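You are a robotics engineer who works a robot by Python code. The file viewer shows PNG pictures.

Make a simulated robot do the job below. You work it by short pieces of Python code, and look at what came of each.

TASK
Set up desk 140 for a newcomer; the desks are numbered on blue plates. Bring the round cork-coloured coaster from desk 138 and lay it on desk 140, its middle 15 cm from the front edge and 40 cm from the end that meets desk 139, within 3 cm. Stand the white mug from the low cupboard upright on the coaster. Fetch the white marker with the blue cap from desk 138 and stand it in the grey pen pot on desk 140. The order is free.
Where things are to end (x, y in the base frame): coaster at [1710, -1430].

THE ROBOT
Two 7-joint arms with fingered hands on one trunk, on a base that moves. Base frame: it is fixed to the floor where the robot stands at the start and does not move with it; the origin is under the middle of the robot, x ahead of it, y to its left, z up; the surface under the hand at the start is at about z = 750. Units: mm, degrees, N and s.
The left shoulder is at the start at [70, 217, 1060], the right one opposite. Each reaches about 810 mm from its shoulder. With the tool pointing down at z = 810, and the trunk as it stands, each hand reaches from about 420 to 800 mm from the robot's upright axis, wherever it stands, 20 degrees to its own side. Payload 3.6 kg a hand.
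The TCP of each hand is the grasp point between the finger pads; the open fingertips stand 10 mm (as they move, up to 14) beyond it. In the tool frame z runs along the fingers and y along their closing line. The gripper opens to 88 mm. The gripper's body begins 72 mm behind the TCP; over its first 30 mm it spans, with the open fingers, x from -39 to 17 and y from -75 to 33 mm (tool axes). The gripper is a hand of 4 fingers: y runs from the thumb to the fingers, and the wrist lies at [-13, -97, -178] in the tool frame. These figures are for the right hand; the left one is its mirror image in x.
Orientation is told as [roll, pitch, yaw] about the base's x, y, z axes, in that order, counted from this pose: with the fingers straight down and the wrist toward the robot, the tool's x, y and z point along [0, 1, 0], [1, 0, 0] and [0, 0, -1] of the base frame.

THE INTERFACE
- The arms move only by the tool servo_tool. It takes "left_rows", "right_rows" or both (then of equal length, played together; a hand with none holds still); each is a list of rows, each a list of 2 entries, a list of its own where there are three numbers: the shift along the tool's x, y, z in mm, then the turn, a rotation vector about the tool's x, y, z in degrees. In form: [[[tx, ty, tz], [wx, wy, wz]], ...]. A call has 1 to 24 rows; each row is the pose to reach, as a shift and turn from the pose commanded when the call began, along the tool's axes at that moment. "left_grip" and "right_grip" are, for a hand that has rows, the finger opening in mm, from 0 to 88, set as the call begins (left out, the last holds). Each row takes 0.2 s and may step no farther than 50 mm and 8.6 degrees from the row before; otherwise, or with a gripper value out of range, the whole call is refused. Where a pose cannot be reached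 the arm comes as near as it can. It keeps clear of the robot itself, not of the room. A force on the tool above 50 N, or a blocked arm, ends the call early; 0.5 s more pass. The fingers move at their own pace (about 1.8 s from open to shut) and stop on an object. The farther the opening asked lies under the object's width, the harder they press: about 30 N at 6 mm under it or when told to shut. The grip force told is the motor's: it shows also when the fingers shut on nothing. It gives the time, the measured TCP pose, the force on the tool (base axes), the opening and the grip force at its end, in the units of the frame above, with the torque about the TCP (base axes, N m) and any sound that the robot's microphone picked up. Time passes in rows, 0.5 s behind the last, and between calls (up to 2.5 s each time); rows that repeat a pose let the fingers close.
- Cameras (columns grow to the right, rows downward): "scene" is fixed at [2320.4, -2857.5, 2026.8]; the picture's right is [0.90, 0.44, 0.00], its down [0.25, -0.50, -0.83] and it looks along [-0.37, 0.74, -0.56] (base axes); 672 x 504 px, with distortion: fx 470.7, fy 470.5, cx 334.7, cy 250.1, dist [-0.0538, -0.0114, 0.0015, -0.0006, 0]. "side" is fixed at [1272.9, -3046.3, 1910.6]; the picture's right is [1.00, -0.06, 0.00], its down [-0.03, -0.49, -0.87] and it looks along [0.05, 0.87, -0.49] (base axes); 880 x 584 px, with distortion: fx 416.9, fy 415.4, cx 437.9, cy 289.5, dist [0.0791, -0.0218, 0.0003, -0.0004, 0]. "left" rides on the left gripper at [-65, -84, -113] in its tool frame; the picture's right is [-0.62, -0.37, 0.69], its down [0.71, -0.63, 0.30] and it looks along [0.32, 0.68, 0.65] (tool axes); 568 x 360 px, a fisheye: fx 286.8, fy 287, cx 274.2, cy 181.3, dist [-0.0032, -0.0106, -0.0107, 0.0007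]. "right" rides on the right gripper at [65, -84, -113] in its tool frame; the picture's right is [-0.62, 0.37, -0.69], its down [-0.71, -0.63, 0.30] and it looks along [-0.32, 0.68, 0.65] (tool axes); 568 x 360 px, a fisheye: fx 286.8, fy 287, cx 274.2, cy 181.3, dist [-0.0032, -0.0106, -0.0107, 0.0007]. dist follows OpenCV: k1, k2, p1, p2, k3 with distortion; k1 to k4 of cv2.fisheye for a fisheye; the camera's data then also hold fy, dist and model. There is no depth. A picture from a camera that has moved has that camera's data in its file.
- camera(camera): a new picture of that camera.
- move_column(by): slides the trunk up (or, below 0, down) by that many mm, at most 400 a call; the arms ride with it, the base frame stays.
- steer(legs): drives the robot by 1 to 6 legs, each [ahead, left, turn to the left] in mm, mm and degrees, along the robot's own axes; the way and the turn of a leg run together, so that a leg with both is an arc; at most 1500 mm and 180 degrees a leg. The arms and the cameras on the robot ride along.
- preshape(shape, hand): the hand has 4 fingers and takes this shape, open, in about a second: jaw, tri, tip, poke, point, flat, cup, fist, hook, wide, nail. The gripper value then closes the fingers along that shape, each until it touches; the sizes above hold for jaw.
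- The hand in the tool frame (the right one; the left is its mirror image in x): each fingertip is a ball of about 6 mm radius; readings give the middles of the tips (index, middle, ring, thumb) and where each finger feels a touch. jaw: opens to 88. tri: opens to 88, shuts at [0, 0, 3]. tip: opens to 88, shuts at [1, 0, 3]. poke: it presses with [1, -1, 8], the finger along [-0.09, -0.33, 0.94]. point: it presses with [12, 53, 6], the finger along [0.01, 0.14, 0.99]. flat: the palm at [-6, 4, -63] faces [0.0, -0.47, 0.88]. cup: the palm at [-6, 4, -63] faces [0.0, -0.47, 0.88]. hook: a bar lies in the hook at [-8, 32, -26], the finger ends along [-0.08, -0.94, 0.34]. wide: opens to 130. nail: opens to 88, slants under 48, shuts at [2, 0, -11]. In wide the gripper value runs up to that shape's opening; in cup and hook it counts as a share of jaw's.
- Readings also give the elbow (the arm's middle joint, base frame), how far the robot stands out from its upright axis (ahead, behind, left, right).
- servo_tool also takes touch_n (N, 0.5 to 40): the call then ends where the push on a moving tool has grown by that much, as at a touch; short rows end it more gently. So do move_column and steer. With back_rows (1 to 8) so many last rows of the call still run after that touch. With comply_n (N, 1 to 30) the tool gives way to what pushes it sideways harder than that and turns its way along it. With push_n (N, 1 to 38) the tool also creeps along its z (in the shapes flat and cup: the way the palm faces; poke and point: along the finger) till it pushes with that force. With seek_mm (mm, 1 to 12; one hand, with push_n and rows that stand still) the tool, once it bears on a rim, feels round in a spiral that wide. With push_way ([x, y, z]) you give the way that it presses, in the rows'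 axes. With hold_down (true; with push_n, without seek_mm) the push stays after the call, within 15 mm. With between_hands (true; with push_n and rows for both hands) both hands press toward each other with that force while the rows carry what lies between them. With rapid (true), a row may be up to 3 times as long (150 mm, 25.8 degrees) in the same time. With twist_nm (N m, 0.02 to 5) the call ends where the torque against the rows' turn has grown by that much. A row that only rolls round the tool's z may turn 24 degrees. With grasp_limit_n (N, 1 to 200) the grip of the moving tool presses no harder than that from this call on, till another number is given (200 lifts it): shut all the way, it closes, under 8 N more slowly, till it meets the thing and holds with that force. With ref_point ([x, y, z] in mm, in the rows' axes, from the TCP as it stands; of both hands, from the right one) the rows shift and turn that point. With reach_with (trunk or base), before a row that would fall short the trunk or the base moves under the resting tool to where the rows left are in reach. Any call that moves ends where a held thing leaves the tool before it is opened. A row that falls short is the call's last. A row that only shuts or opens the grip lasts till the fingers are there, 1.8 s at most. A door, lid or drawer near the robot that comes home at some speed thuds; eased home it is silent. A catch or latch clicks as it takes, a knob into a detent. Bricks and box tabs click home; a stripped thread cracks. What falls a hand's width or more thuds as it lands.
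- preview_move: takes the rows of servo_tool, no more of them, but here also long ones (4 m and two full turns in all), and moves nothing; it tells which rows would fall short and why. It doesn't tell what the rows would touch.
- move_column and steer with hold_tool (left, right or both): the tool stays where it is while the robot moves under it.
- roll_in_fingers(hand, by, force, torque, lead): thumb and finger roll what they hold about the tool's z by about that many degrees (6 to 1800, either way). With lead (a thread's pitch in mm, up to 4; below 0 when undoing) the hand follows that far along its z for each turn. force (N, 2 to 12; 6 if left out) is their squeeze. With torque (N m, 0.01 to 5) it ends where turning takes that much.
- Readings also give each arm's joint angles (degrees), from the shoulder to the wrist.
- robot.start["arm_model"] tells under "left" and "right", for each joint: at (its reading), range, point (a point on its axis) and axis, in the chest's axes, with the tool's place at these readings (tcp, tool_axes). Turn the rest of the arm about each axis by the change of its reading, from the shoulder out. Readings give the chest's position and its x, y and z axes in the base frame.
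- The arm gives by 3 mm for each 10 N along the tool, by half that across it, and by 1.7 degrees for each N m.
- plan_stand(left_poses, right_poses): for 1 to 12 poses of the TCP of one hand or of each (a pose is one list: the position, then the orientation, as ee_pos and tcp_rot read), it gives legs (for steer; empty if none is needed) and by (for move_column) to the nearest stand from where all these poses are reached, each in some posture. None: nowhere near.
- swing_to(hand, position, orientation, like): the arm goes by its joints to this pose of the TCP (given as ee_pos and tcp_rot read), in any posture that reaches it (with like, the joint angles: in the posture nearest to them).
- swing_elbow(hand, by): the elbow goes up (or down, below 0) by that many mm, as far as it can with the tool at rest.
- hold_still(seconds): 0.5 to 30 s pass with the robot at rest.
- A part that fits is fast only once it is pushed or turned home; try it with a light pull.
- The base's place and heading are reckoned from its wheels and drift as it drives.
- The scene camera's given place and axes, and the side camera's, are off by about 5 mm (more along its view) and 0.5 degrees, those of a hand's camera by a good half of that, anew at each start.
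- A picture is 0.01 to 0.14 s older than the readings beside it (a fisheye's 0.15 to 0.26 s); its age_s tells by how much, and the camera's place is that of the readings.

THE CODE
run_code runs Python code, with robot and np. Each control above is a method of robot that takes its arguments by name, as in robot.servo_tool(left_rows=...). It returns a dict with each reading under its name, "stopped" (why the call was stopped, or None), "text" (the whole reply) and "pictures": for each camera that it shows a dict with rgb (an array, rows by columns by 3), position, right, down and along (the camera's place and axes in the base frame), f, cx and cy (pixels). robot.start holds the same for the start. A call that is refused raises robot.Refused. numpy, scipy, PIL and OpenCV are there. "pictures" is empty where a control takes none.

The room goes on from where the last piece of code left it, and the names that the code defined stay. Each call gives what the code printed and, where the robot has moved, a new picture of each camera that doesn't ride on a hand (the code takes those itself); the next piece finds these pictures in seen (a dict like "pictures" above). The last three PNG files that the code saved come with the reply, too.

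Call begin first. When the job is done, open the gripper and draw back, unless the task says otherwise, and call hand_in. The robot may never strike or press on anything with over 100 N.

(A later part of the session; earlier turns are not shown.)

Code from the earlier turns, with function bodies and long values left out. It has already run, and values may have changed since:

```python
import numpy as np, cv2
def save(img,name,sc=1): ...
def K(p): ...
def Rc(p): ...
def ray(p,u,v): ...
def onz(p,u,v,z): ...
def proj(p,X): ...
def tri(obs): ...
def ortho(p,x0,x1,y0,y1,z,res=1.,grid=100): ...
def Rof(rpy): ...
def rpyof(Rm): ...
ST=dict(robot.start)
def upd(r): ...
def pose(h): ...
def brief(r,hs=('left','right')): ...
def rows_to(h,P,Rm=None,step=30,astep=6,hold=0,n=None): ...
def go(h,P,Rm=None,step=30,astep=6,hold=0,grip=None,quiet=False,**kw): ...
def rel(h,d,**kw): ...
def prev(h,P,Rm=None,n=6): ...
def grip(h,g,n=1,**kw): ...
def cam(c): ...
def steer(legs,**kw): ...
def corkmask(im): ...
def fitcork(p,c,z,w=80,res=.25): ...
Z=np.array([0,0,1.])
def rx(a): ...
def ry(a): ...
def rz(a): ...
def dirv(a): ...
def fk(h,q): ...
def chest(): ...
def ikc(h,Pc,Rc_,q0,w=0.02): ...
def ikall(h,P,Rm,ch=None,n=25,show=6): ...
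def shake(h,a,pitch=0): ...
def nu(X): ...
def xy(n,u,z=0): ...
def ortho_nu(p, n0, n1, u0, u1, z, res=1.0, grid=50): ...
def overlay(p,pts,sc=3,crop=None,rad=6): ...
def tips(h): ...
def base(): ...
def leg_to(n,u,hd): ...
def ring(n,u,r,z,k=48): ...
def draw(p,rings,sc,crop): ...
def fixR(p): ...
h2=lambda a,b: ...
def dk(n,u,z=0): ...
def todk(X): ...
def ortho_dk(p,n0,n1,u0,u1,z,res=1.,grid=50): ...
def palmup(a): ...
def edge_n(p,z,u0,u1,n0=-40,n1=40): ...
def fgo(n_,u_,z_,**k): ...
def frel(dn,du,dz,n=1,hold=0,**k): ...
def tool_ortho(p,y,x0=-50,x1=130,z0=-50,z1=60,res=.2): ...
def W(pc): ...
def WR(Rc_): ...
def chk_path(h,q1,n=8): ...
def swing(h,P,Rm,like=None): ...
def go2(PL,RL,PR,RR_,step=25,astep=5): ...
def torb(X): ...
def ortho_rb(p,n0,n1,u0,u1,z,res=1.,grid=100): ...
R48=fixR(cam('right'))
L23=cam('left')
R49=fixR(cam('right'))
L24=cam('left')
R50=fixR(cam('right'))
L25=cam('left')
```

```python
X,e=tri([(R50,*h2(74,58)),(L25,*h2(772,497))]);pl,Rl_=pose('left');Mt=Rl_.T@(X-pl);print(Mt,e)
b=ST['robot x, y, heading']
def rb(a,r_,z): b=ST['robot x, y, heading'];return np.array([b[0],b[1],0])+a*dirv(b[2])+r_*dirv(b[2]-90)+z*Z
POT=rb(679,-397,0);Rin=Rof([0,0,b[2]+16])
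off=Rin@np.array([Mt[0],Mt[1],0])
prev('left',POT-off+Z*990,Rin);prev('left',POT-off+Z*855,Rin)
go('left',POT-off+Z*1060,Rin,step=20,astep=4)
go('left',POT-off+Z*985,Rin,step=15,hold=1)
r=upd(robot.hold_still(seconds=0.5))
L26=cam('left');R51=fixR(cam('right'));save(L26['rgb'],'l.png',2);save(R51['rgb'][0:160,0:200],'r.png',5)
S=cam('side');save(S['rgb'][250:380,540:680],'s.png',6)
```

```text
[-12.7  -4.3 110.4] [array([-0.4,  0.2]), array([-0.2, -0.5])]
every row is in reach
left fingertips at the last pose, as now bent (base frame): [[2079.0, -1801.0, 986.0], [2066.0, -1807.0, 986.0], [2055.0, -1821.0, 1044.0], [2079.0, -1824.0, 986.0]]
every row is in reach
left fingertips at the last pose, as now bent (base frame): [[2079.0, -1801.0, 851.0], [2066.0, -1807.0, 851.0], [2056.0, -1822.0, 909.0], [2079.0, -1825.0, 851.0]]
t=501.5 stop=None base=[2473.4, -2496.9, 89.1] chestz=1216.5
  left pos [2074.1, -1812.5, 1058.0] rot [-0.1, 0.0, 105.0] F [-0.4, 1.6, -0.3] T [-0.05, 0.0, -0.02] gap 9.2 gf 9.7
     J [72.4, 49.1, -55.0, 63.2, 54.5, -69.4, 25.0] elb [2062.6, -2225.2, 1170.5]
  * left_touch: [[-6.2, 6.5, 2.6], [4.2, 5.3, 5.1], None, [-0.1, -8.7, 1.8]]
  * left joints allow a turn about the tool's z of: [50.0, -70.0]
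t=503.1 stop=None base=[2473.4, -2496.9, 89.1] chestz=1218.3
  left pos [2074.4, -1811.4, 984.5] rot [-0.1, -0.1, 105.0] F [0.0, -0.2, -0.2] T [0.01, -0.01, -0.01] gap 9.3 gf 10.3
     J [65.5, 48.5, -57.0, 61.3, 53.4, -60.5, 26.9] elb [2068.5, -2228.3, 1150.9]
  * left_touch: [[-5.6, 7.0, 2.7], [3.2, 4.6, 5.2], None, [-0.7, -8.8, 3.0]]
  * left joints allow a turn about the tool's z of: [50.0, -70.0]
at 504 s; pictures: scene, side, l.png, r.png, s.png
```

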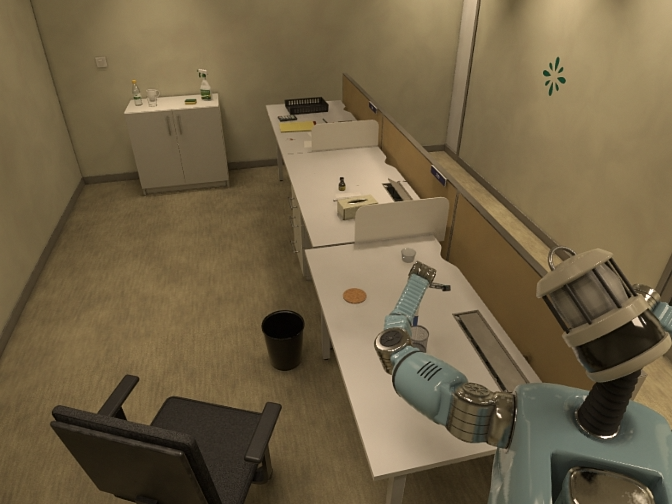

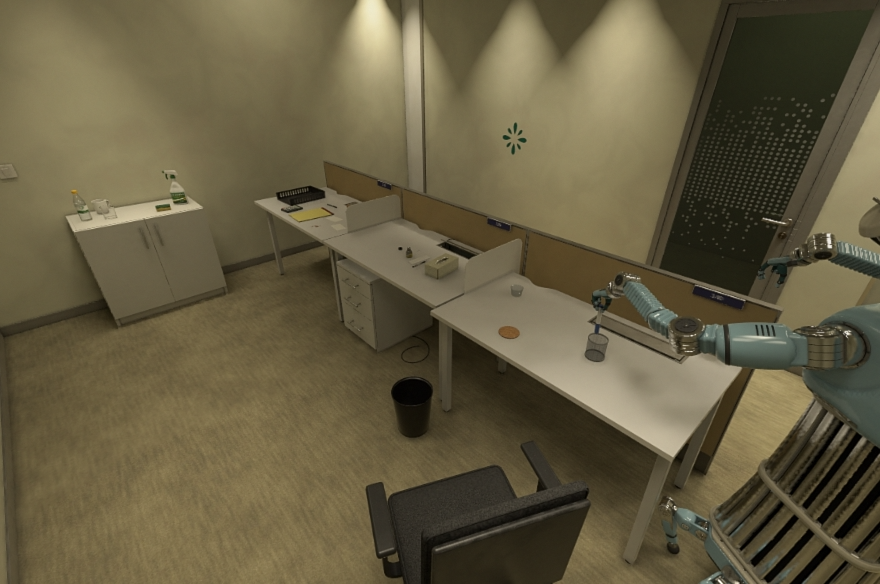

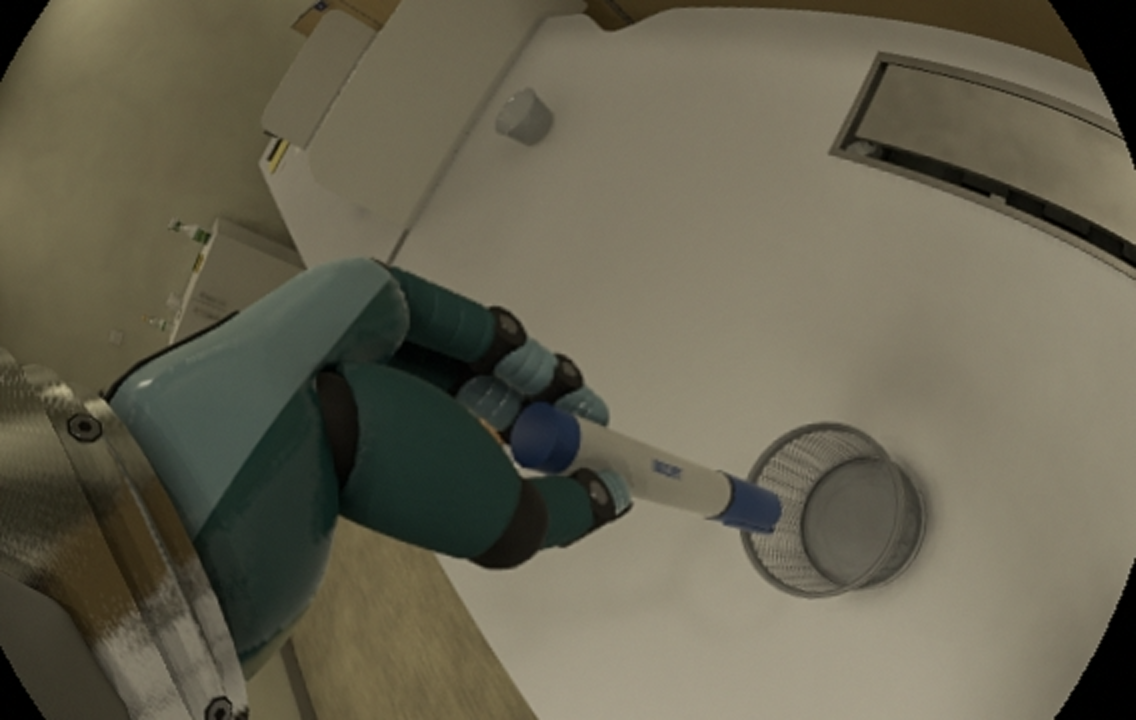

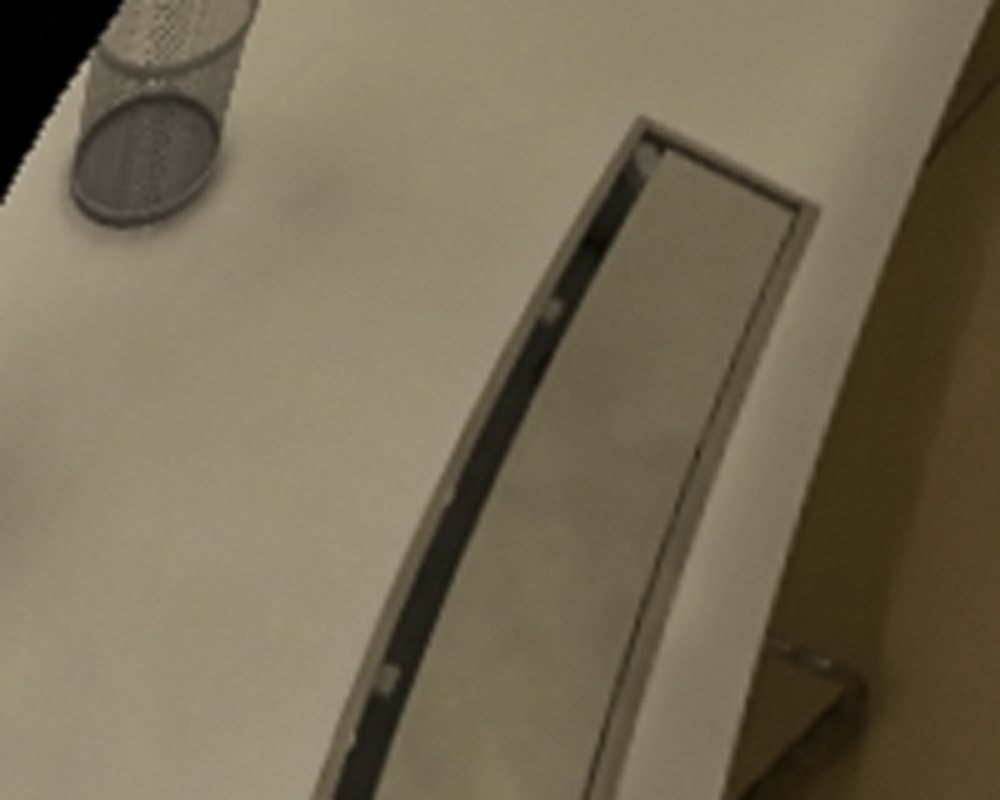

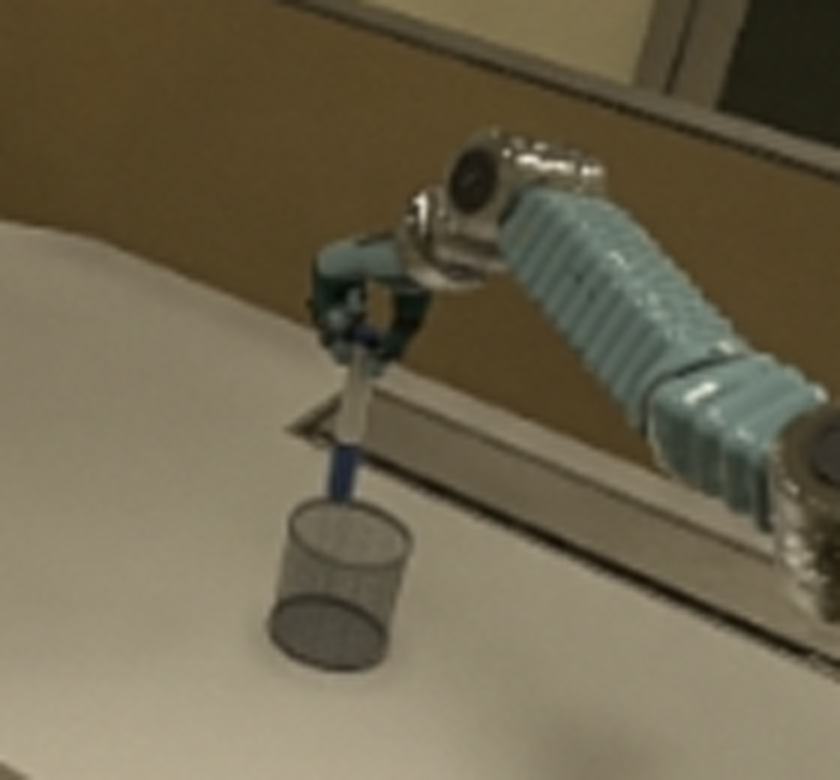

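```python
pl,Rl_=pose('left')
tipw=onz(L26,*h2(765,511),pl[2]-112);rimw=onz(L26,*h2(820,510),836);botw=onz(L26,*h2(863,522),742)
print(Rl_.T@(tipw-pl),Rl_.T@(rimw-pl),Rl_.T@(botw-pl))
tgt=(rimw+botw)/2-(tipw-pl)+Rl_@np.array([-5,0,0]);tgt[2]=0
go('left',tgt+Z*975,Rin,step=5,hold=1)
r=go('left',tgt+Z*880,Rin,step=5,touch_n=2)
L27=cam('left');save(L27['rgb'],'r.png',2)
if not r['stopped']:
    go('left',tgt+Z*853,Rin,step=1.3,touch_n=1.5)
r=upd(robot.hold_still(seconds=0.5));brief(r,('left',))
L28=cam('left');save(L28['rgb'],'l.png',2)
S=cam('side');save(S['rgb'][250:380,540:680],'s.png',6)
```

```text
[ -3.5  -5.1 112. ] [-15.6 -10.9 148.5] [-15.3  -9.8 242.5]
t=504.8 stop=None base=[2473.4, -2496.9, 89.1] chestz=1218.3
  left pos [2091.2, -1811.1, 975.7] rot [-0.1, 0.0, 105.0] F [-0.5, 0.0, 0.1] T [0.03, 0.01, -0.02] gap 9.3 gf 9.9
     J [64.4, 47.7, -57.5, 63.3, 51.5, -60.6, 30.1] elb [2071.3, -2230.5, 1142.2]
  * left_touch: [[-5.5, 6.5, 2.7], [4.6, 5.1, 5.6], None, [-0.5, -9.0, 3.2]]
  * left joints allow a turn about the tool's z of: [50.0, -70.0]
t=509.2 stop=None base=[2473.4, -2496.9, 89.1] chestz=1218.3
  left pos [2092.8, -1811.9, 880.4] rot [0.2, 0.2, 105.3] F [-0.3, 0.5, -0.8] T [-0.03, 0.04, -0.02] gap 9.6 gf 10.7
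     J [57.3, 42.4, -58.4, 54.4, 48.2, -49.7, 30.6] elb [2088.4, -2227.1, 1111.2]
  * left_touch: [[-6.4, 6.7, 2.5], [4.5, 4.4, 4.3], None, [-1.2, -9.2, 2.9]]
  * left joints allow a turn about the tool's z of: [40.0, -60.0]
t=513.0 stop=stopped in row 17 (left hand): the force on the tool changed by as much as was asked; the commanded pose now lies on the row's line, as far along as the tool got base=[2473.4, -2496.9, 89.1] chestz=1218.3
  left pos [2092.3, -1813.7, 862.8] rot [0.2, 0.2, 105.3] F [0.1, 0.1, 0.0] T [0.0, 0.0, 0.01] gap 9.2 gf 10.2
     J [56.2, 41.1, -58.4, 51.8, 47.9, -47.4, 30.1] elb [2096.4, -2226.5, 1102.7]
  * left_touch: [[-5.8, 6.9, 2.7], [4.5, 3.9, 4.3], None, [-1.1, -8.7, 3.0]]
  * left joints allow a turn about the tool's z of: [40.0, -50.0]
  * stopped in row 17 (left hand): the force on the tool changed by as much as was asked; the commanded pose now lies on the row's line, as far along as the tool got
t=513.5 stop=None base=[2473.4, -2496.9, 89.1] chestz=1218.3
  left pos [2092.2, -1813.7, 862.8] rot [0.3, 0.2, 105.3] F [0.1, 0.1, -0.1] T [0.0, -0.01, 0.01] gap 9.2 gf 10.0
     J [56.2, 41.1, -58.4, 51.8, 47.9, -47.4, 30.1] elb [2096.4, -2226.5, 1102.7]
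  * left_mean force: [-0.06, -0.1, 0.11]
  * left_touch: [[-5.8, 7.2, 3.0], [4.1, 3.5, 4.1], None, [-0.5, -9.5, 1.8]]
  * right_mean force: [-0.38, 0.37, 0.08]
at 514 s; pictures: scene, side, r.png, l.png, s.png
```

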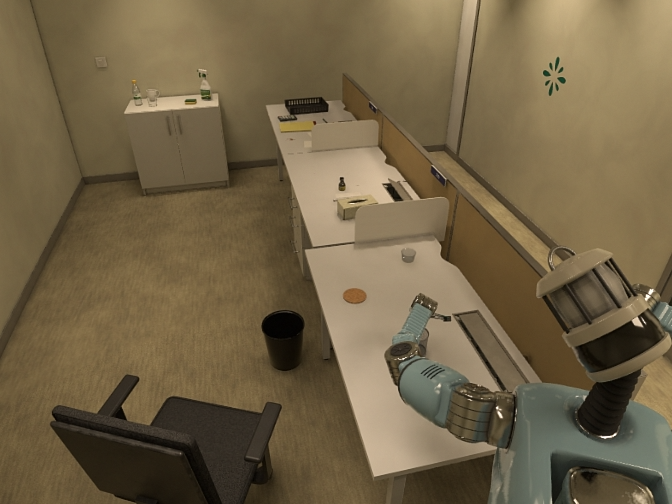

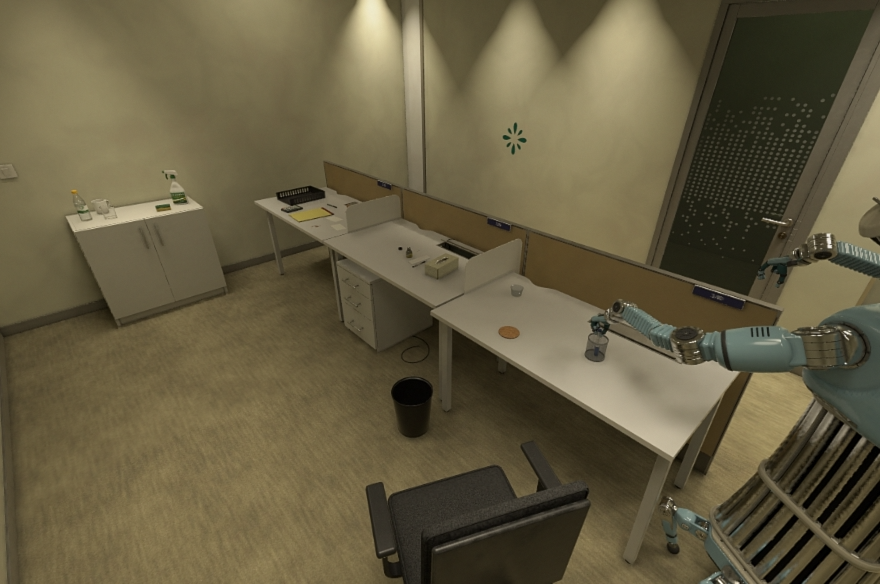

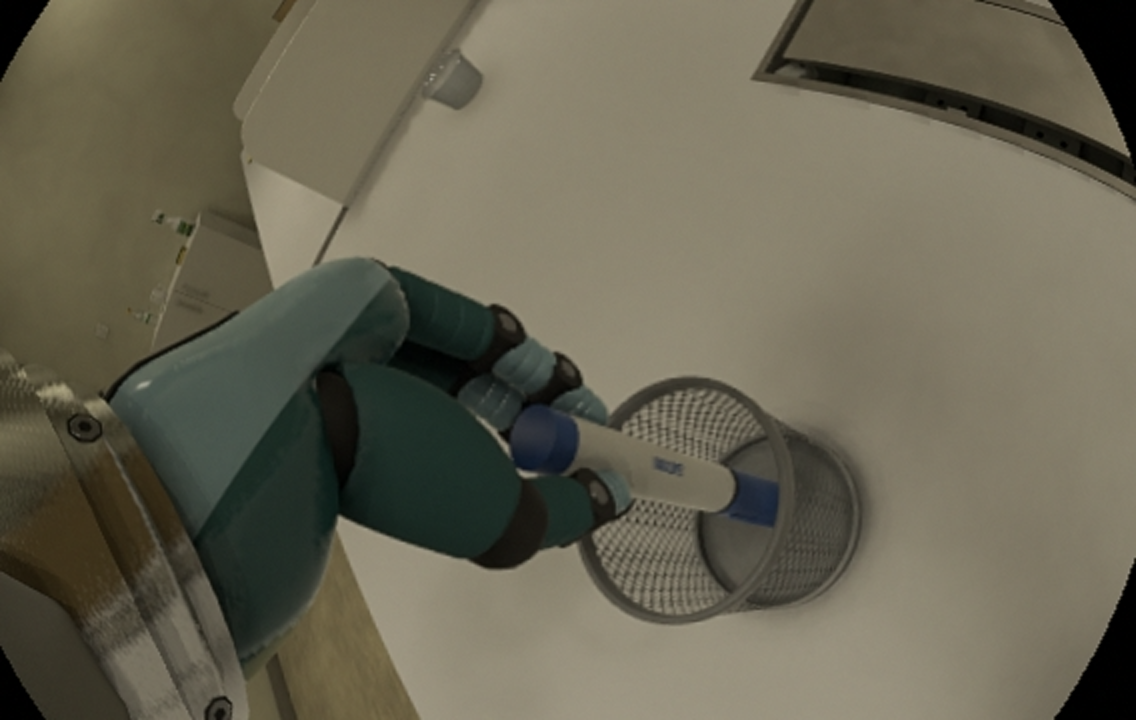

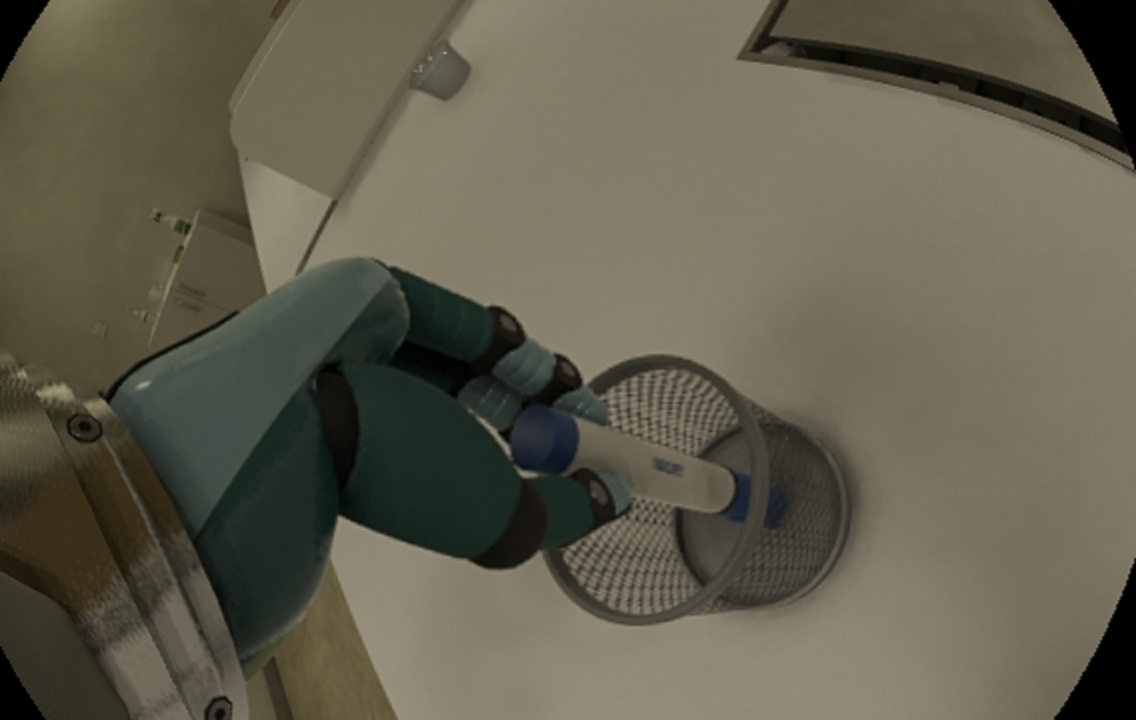

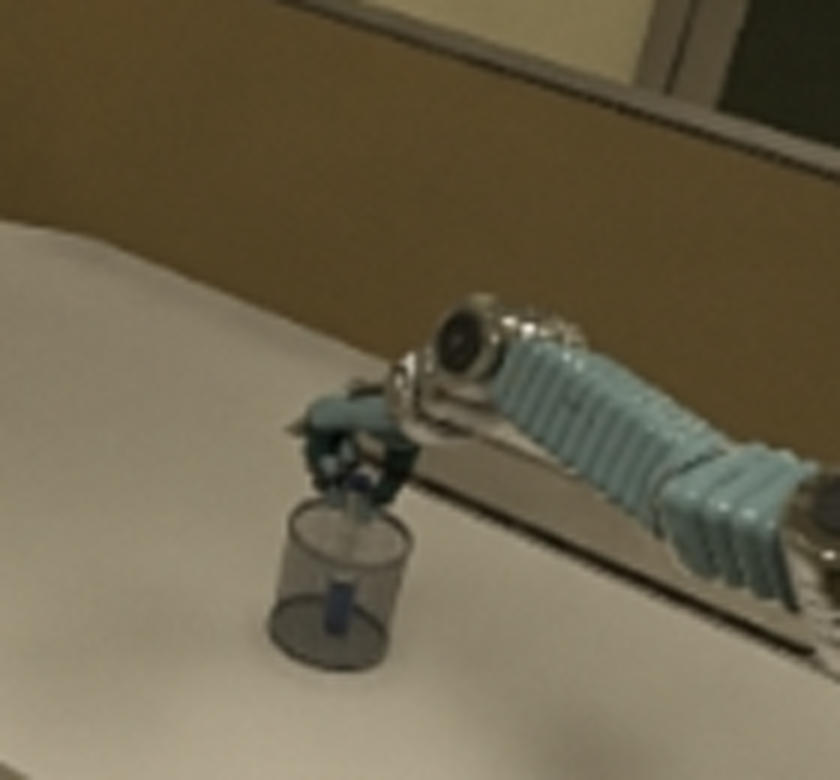

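```python
r=upd(robot.servo_tool(left_rows=[[[0,0,0],[0,0,0]]]*4,left_grip=22))
r=upd(robot.servo_tool(left_rows=[[[0,0,0],[0,0,0]]]*6,left_grip=60));brief(r,('left',))
L29=cam('left');save(L29['rgb'],'r.png',2)
rel('left',Z*50,step=5)
rel('left',Z*90,step=15,hold=1)
r=upd(robot.hold_still(seconds=2));brief(r,('left',))
L30=cam('left');save(L30['rgb'],'l.png',2)
S=cam('side');save(S['rgb'][250:380,540:680],'s.png',6)
```

```text
t=517.5 stop=None base=[2473.4, -2496.9, 89.1] chestz=1218.3
  left pos [2091.9, -1811.8, 863.0] rot [0.3, 0.2, 105.3] F [0.2, 0.7, 0.0] T [0.0, -0.03, -0.01] gap 59.8 gf 0.0
     J [56.2, 41.0, -58.5, 51.8, 47.8, -47.4, 30.2] elb [2095.7, -2226.2, 1101.3]
  * left_mean force: [-0.02, -0.15, 0.04]
  * right_mean force: [-0.05, -0.08, -0.16]
  * left joints allow a turn about the tool's z of: [40.0, -50.0]
t=519.9 stop=None base=[2473.4, -2496.9, 89.1] chestz=1218.3
  left pos [2092.3, -1812.4, 911.1] rot [0.3, 0.2, 105.3] F [-0.1, -0.3, 0.3] T [0.01, 0.0, 0.03] gap 59.8 gf 0.0
     J [58.5, 44.7, -56.6, 58.9, 48.3, -54.2, 30.8] elb [2083.3, -2230.1, 1120.7]
  * left joints allow a turn about the tool's z of: [50.0, -60.0]
t=521.7 stop=None base=[2473.4, -2496.9, 89.1] chestz=1218.3
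  left pos [2092.5, -1814.7, 1004.1] rot [0.2, 0.2, 105.3] F [-0.8, 0.2, -0.6] T [0.0, 0.0, 0.04] gap 59.8 gf 0.0
     J [64.8, 47.8, -53.2, 65.2, 50.1, -65.5, 29.1] elb [2068.4, -2230.2, 1148.2]
  * left joints allow a turn about the tool's z of: [60.0, -70.0]
t=523.7 stop=None base=[2473.4, -2496.9, 89.1] chestz=1218.3
  left pos [2092.6, -1814.6, 1004.2] rot [0.3, 0.2, 105.3] F [-0.2, -0.2, -0.8] T [0.03, -0.03, 0.02] gap 59.8 gf 0.1
     J [64.8, 47.8, -53.2, 65.2, 50.1, -65.5, 29.1] elb [2068.4, -2230.2, 1148.2]
  * left_mean force: [0.06, 0.08, 0.08]
  * right_mean force: [0.17, 0.2, -0.18]
at 524 s; pictures: scene, side, r.png, l.png, s.png
```

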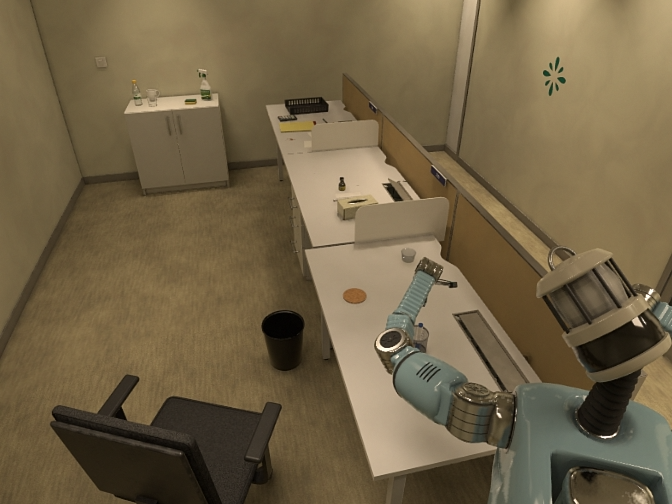

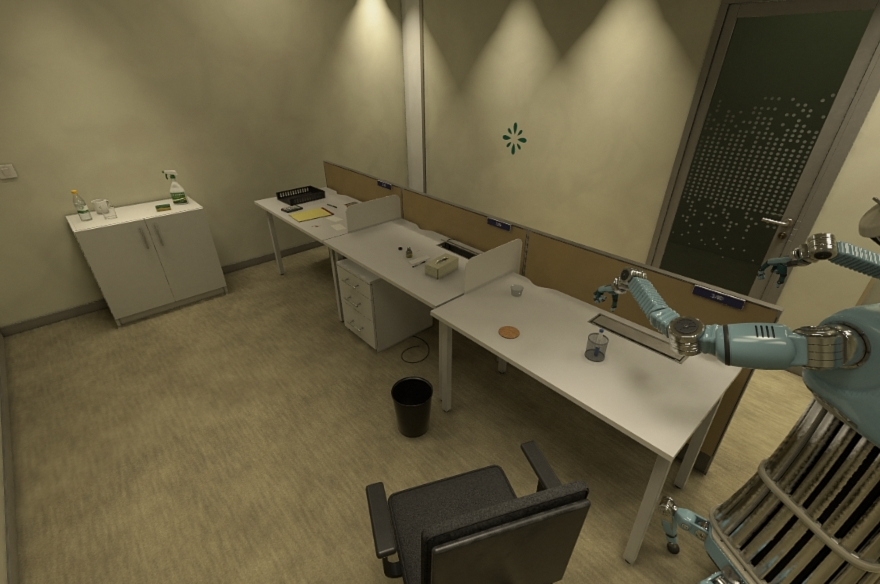

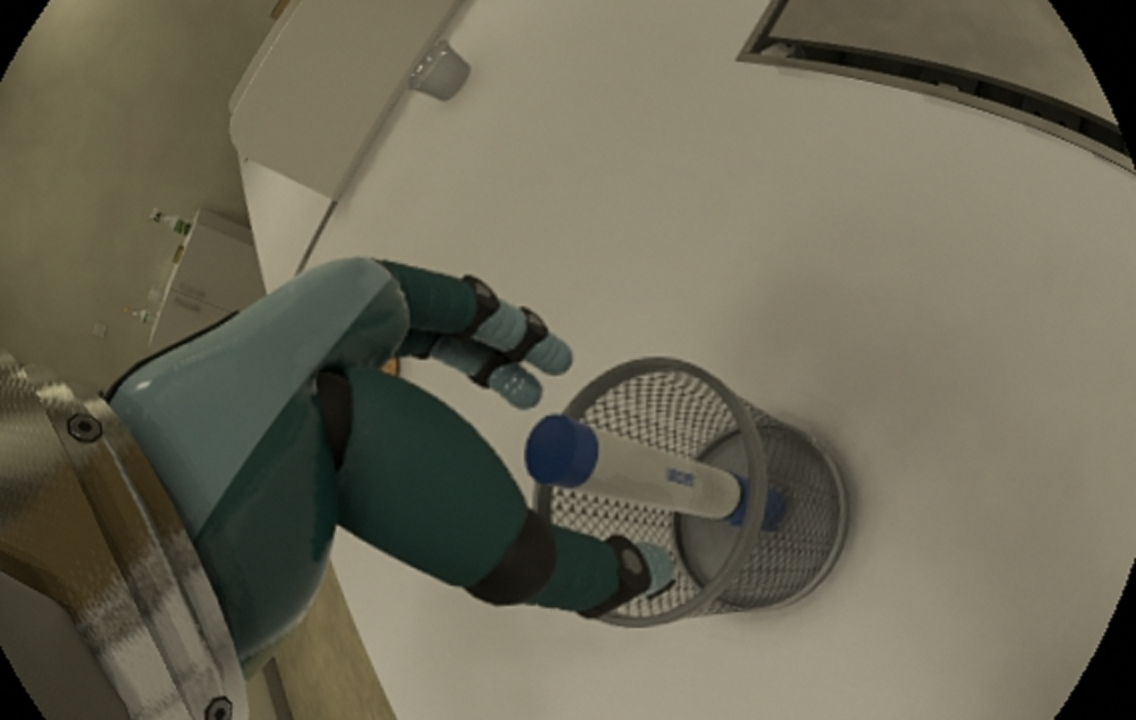

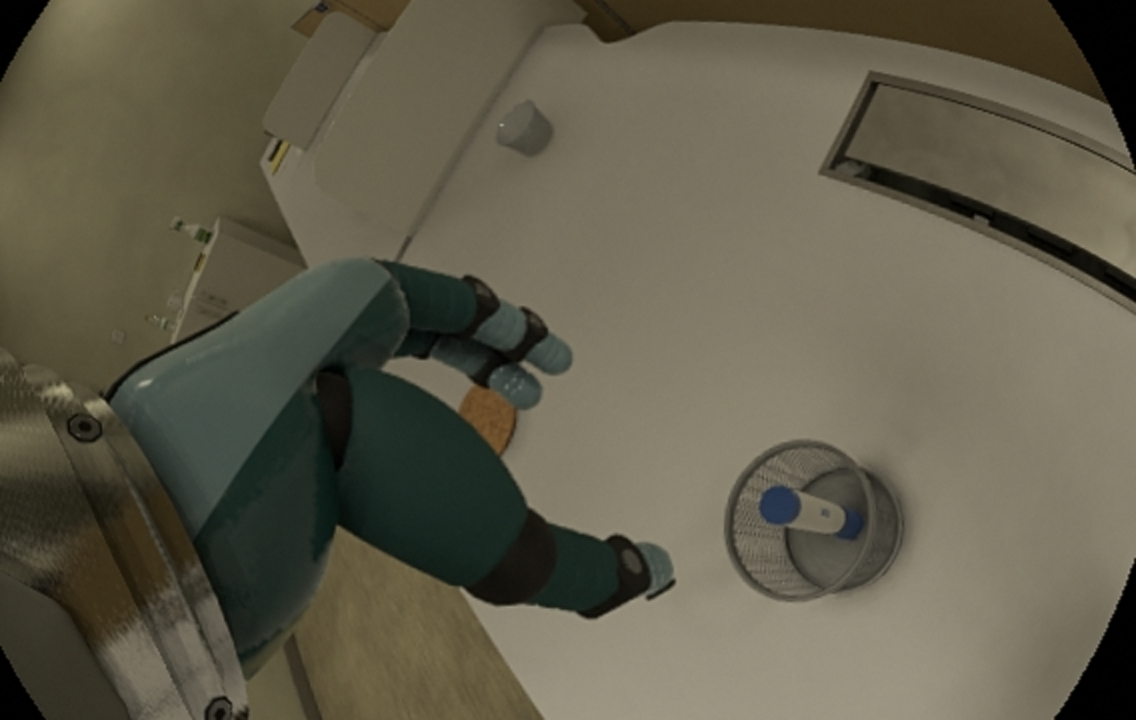

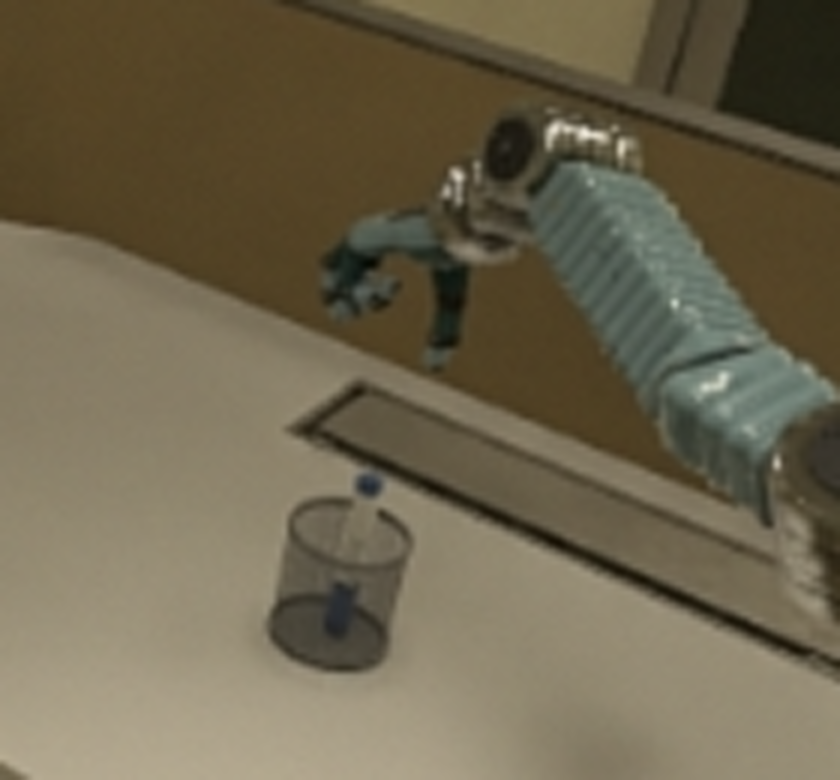

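```python
go('left',W([520,150,-60]),WR(Rof([0,0,0])),step=20,astep=4,hold=1)
steer([[-203,-48,0],[0,0,30],[0,0,-90],[-1200,0,0]])
r=upd(robot.hold_still(seconds=0.5))
R52=fixR(cam('right'));L31=cam('left');save(L31['rgb'],'l.png',2)
save(np.hstack([ortho_rb(L31,0,1800,-1100,500,0,3,200),ortho_rb(R52,0,1800,-700,1000,0,3,200)]),'c.png')
```

```text
t=527.7 stop=None base=[2473.4, -2496.9, 89.1] chestz=1217.2
  left pos [2327.9, -1975.8, 1156.9] rot [-0.2, -0.2, 89.1] F [0.1, -0.4, 0.6] T [0.0, -0.03, 0.0] gap 59.8 gf 0.1
     J [74.2, 47.5, -51.4, 114.8, 57.9, -98.4, 53.0] elb [2068.8, -2219.8, 1179.6]
  * left joints allow a turn about the tool's z of: [180.0, -140.0]
t=560.4 stop=None base=[1444.5, -3305.2, 27.7] chestz=1216.5
  left pos [1832.6, -2927.4, 1155.1] rot [-0.3, -0.2, 27.7] F [-0.3, 0.3, 0.4] T [0.0, -0.01, -0.01] gap 59.8 gf 0.0
     J [74.1, 47.5, -51.3, 114.7, 58.0, -98.4, 52.9] elb [1492.7, -2817.1, 1177.6]
  right pos [1939.3, -3176.4, 1152.1] rot [-0.2, -0.3, 27.6] F [0.3, -1.4, 0.0] T [0.01, 0.01, 0.0] gap 50.5 gf 0.1
     J [87.8, 48.7, -67.6, 118.4, 63.8, -94.2, 63.6] elb [1874.4, -3538.5, 1220.8]
[580.0, 314.0, 483.0, 478.0]
at 561 s; pictures: scene, side, l.png, c.png
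```

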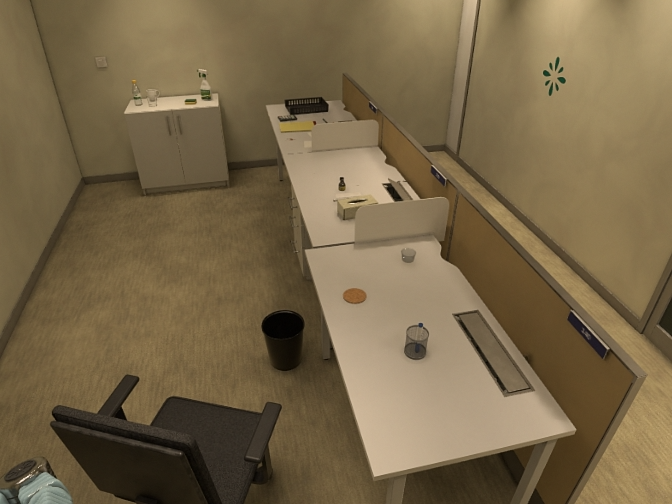

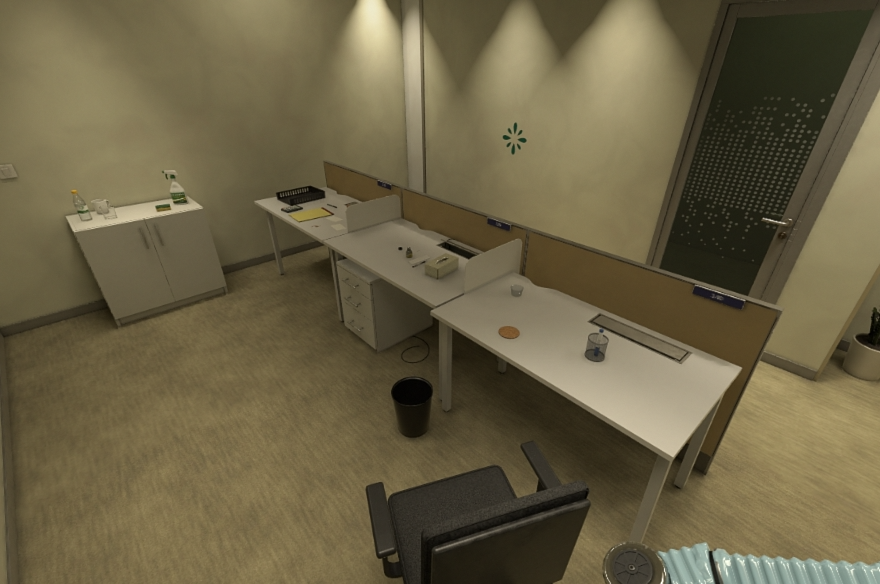

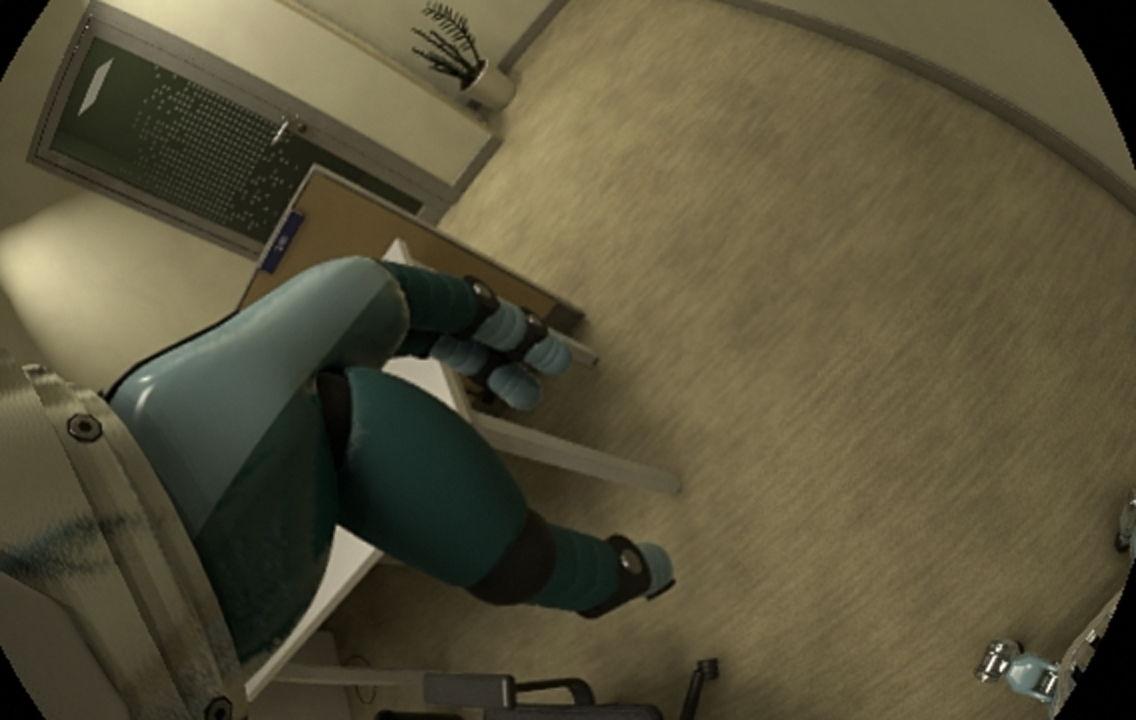

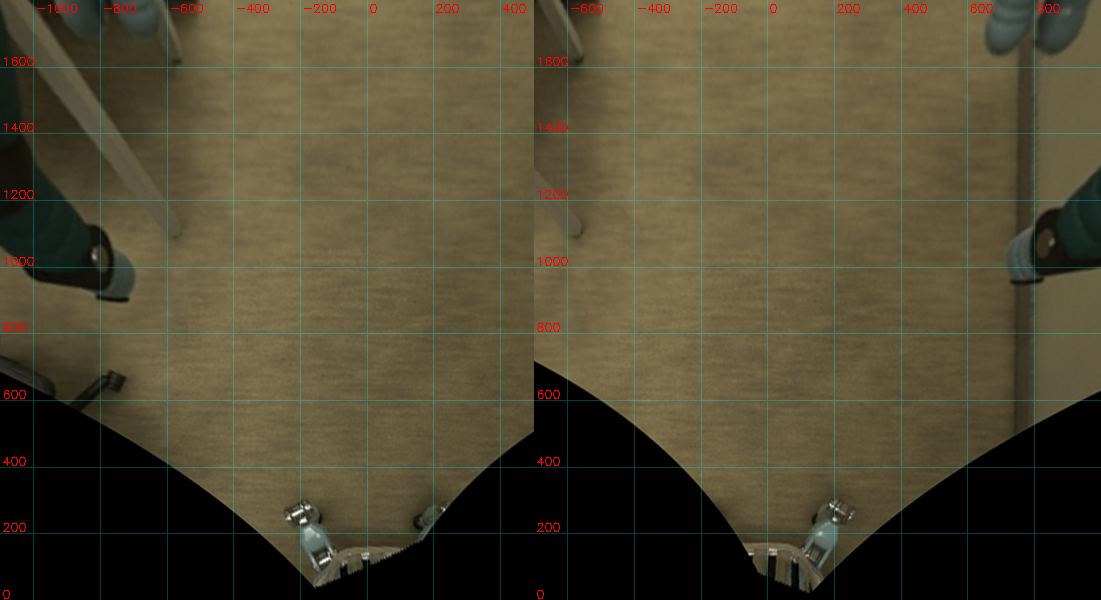

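```python
steer([[-310,0,0],[0,1400,0]])
r=upd(robot.hold_still(seconds=0.5))
R53=fixR(cam('right'));L32=cam('left');save(R53['rgb'],'r.png',2)
def findcork(p,z,guess,w=200):
    return fitcork(p,guess[:2],z,w=w,res=1.)
c=findcork(R53,745,rb(1480,90,0));print(torb(np.array([c[0],c[1],0])),c[2])
save(ortho_rb(R53,1000,2100,-600,900,740,2,100),'c.png')
```

```text
t=582.9 stop=None base=[549.9, -2183.3, 22.9] chestz=1217.2
  left pos [965.5, -1839.4, 1156.8] rot [-0.2, -0.2, 22.9] F [-0.7, -0.3, 0.3] T [-0.01, 0.02, 0.01] gap 59.8 gf 0.1
     J [74.1, 47.4, -51.3, 114.7, 57.9, -98.5, 52.9] elb [636.9, -1702.5, 1175.1]
  right pos [1050.9, -2096.0, 1151.2] rot [-0.2, -0.3, 23.0] F [-0.1, 0.3, -0.2] T [0.0, -0.01, 0.02] gap 50.5 gf 0.0
     J [87.8, 48.6, -67.6, 118.3, 63.8, -94.2, 63.6] elb [957.3, -2454.0, 1217.3]
[579.0, 340.0, 482.0, 479.0]
[1458.1    8.8    0. ] 50.04595514985457
at 583 s; pictures: scene, side, r.png, c.png
```

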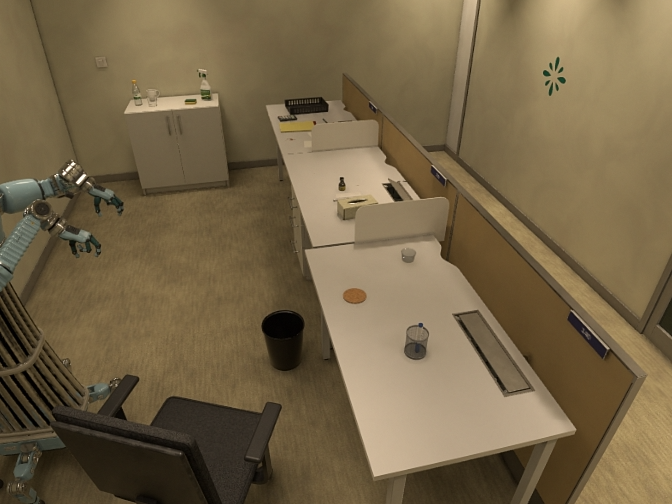

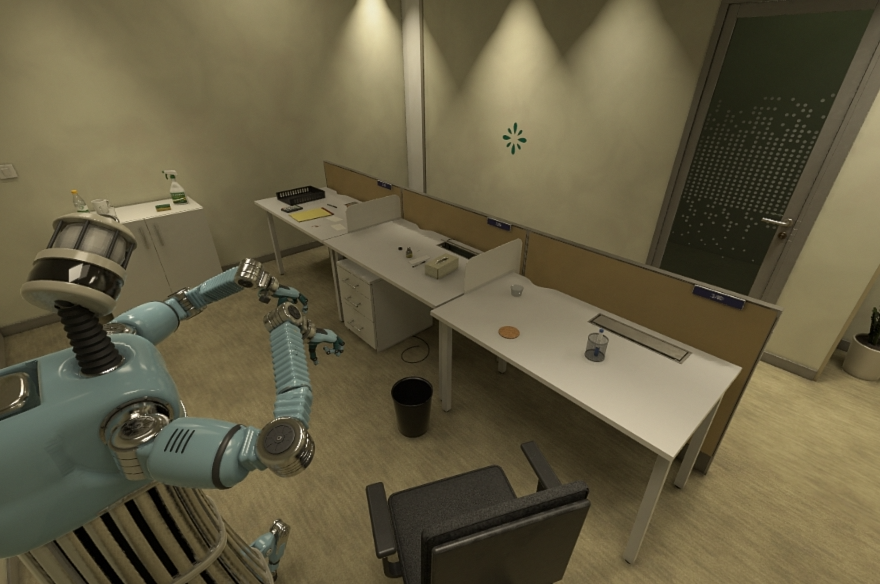

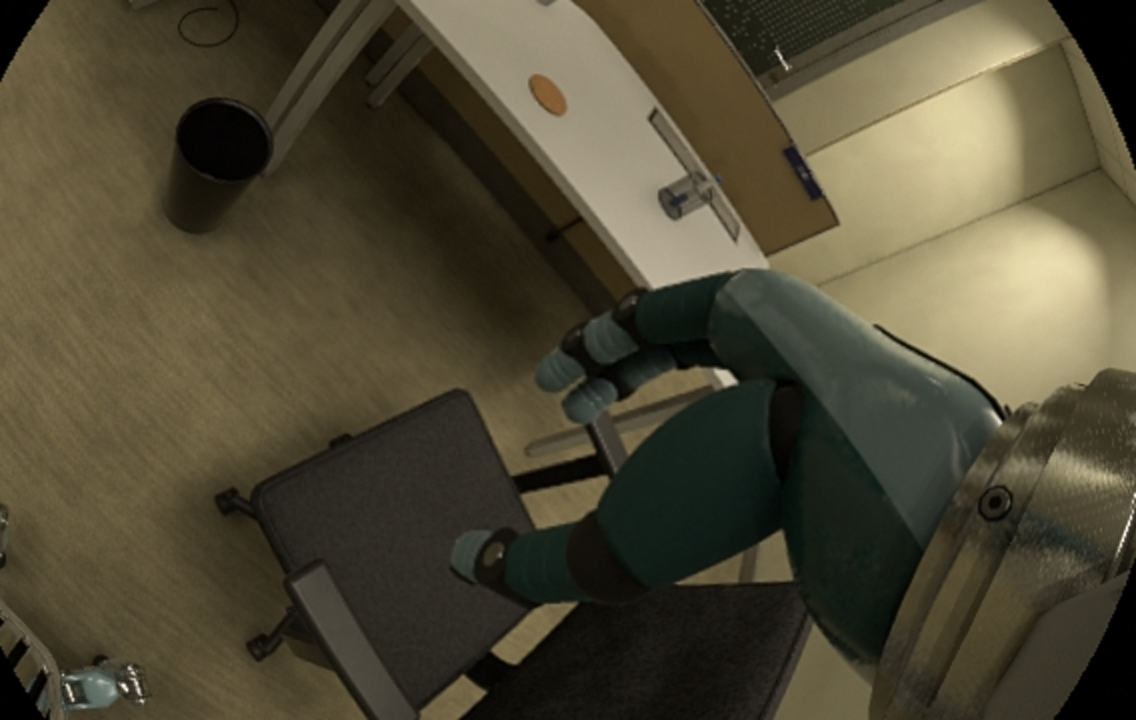

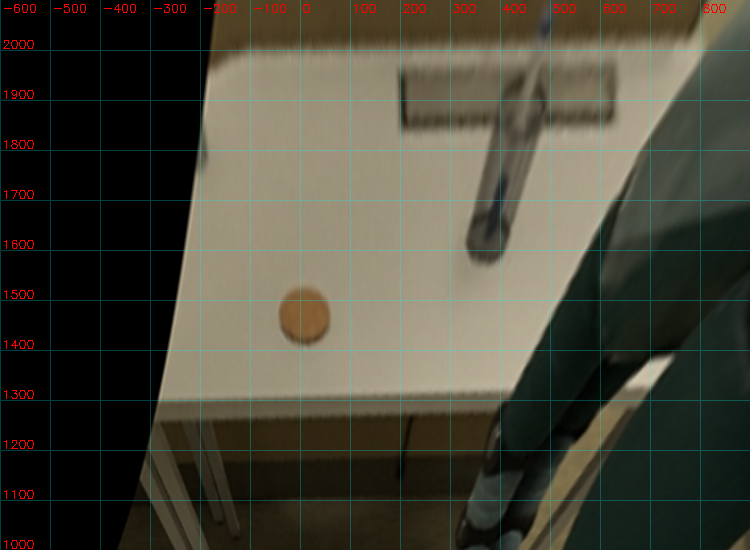

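```python
steer([[0,700,0],[300,0,0],[0,0,91.5],[1200,0,0]])
r=upd(robot.hold_still(seconds=0.5))
R54=fixR(cam('right'));L33=cam('left');save(R54['rgb'],'r.png',2);save(L33['rgb'],'l.png',2)
save(np.hstack([ortho_rb(L33,600,1400,-500,700,785,2,100),ortho_rb(R54,600,1400,-500,700,785,2,100)]),'c.png')
```

```text
t=622.5 stop=None base=[60.7, -322.3, 112.5] chestz=1216.8
  left pos [-276.6, 99.1, 1156.3] rot [-0.2, -0.2, 112.4] F [-0.1, 0.4, -0.3] T [0.02, 0.0, 0.03] gap 59.8 gf 0.2
     J [74.0, 47.4, -51.2, 114.7, 57.9, -98.5, 52.9] elb [-414.0, -227.0, 1178.4]
  right pos [-18.4, 182.5, 1152.3] rot [-0.2, -0.4, 112.4] F [0.5, 0.2, 0.0] T [-0.02, 0.01, 0.0] gap 50.5 gf 0.1
     J [87.7, 48.6, -67.5, 118.4, 63.7, -94.2, 63.6] elb [336.9, 83.9, 1222.1]
[579.0, 324.0, 483.0, 477.0]
at 623 s; pictures: scene, side, r.png, l.png, c.png
```

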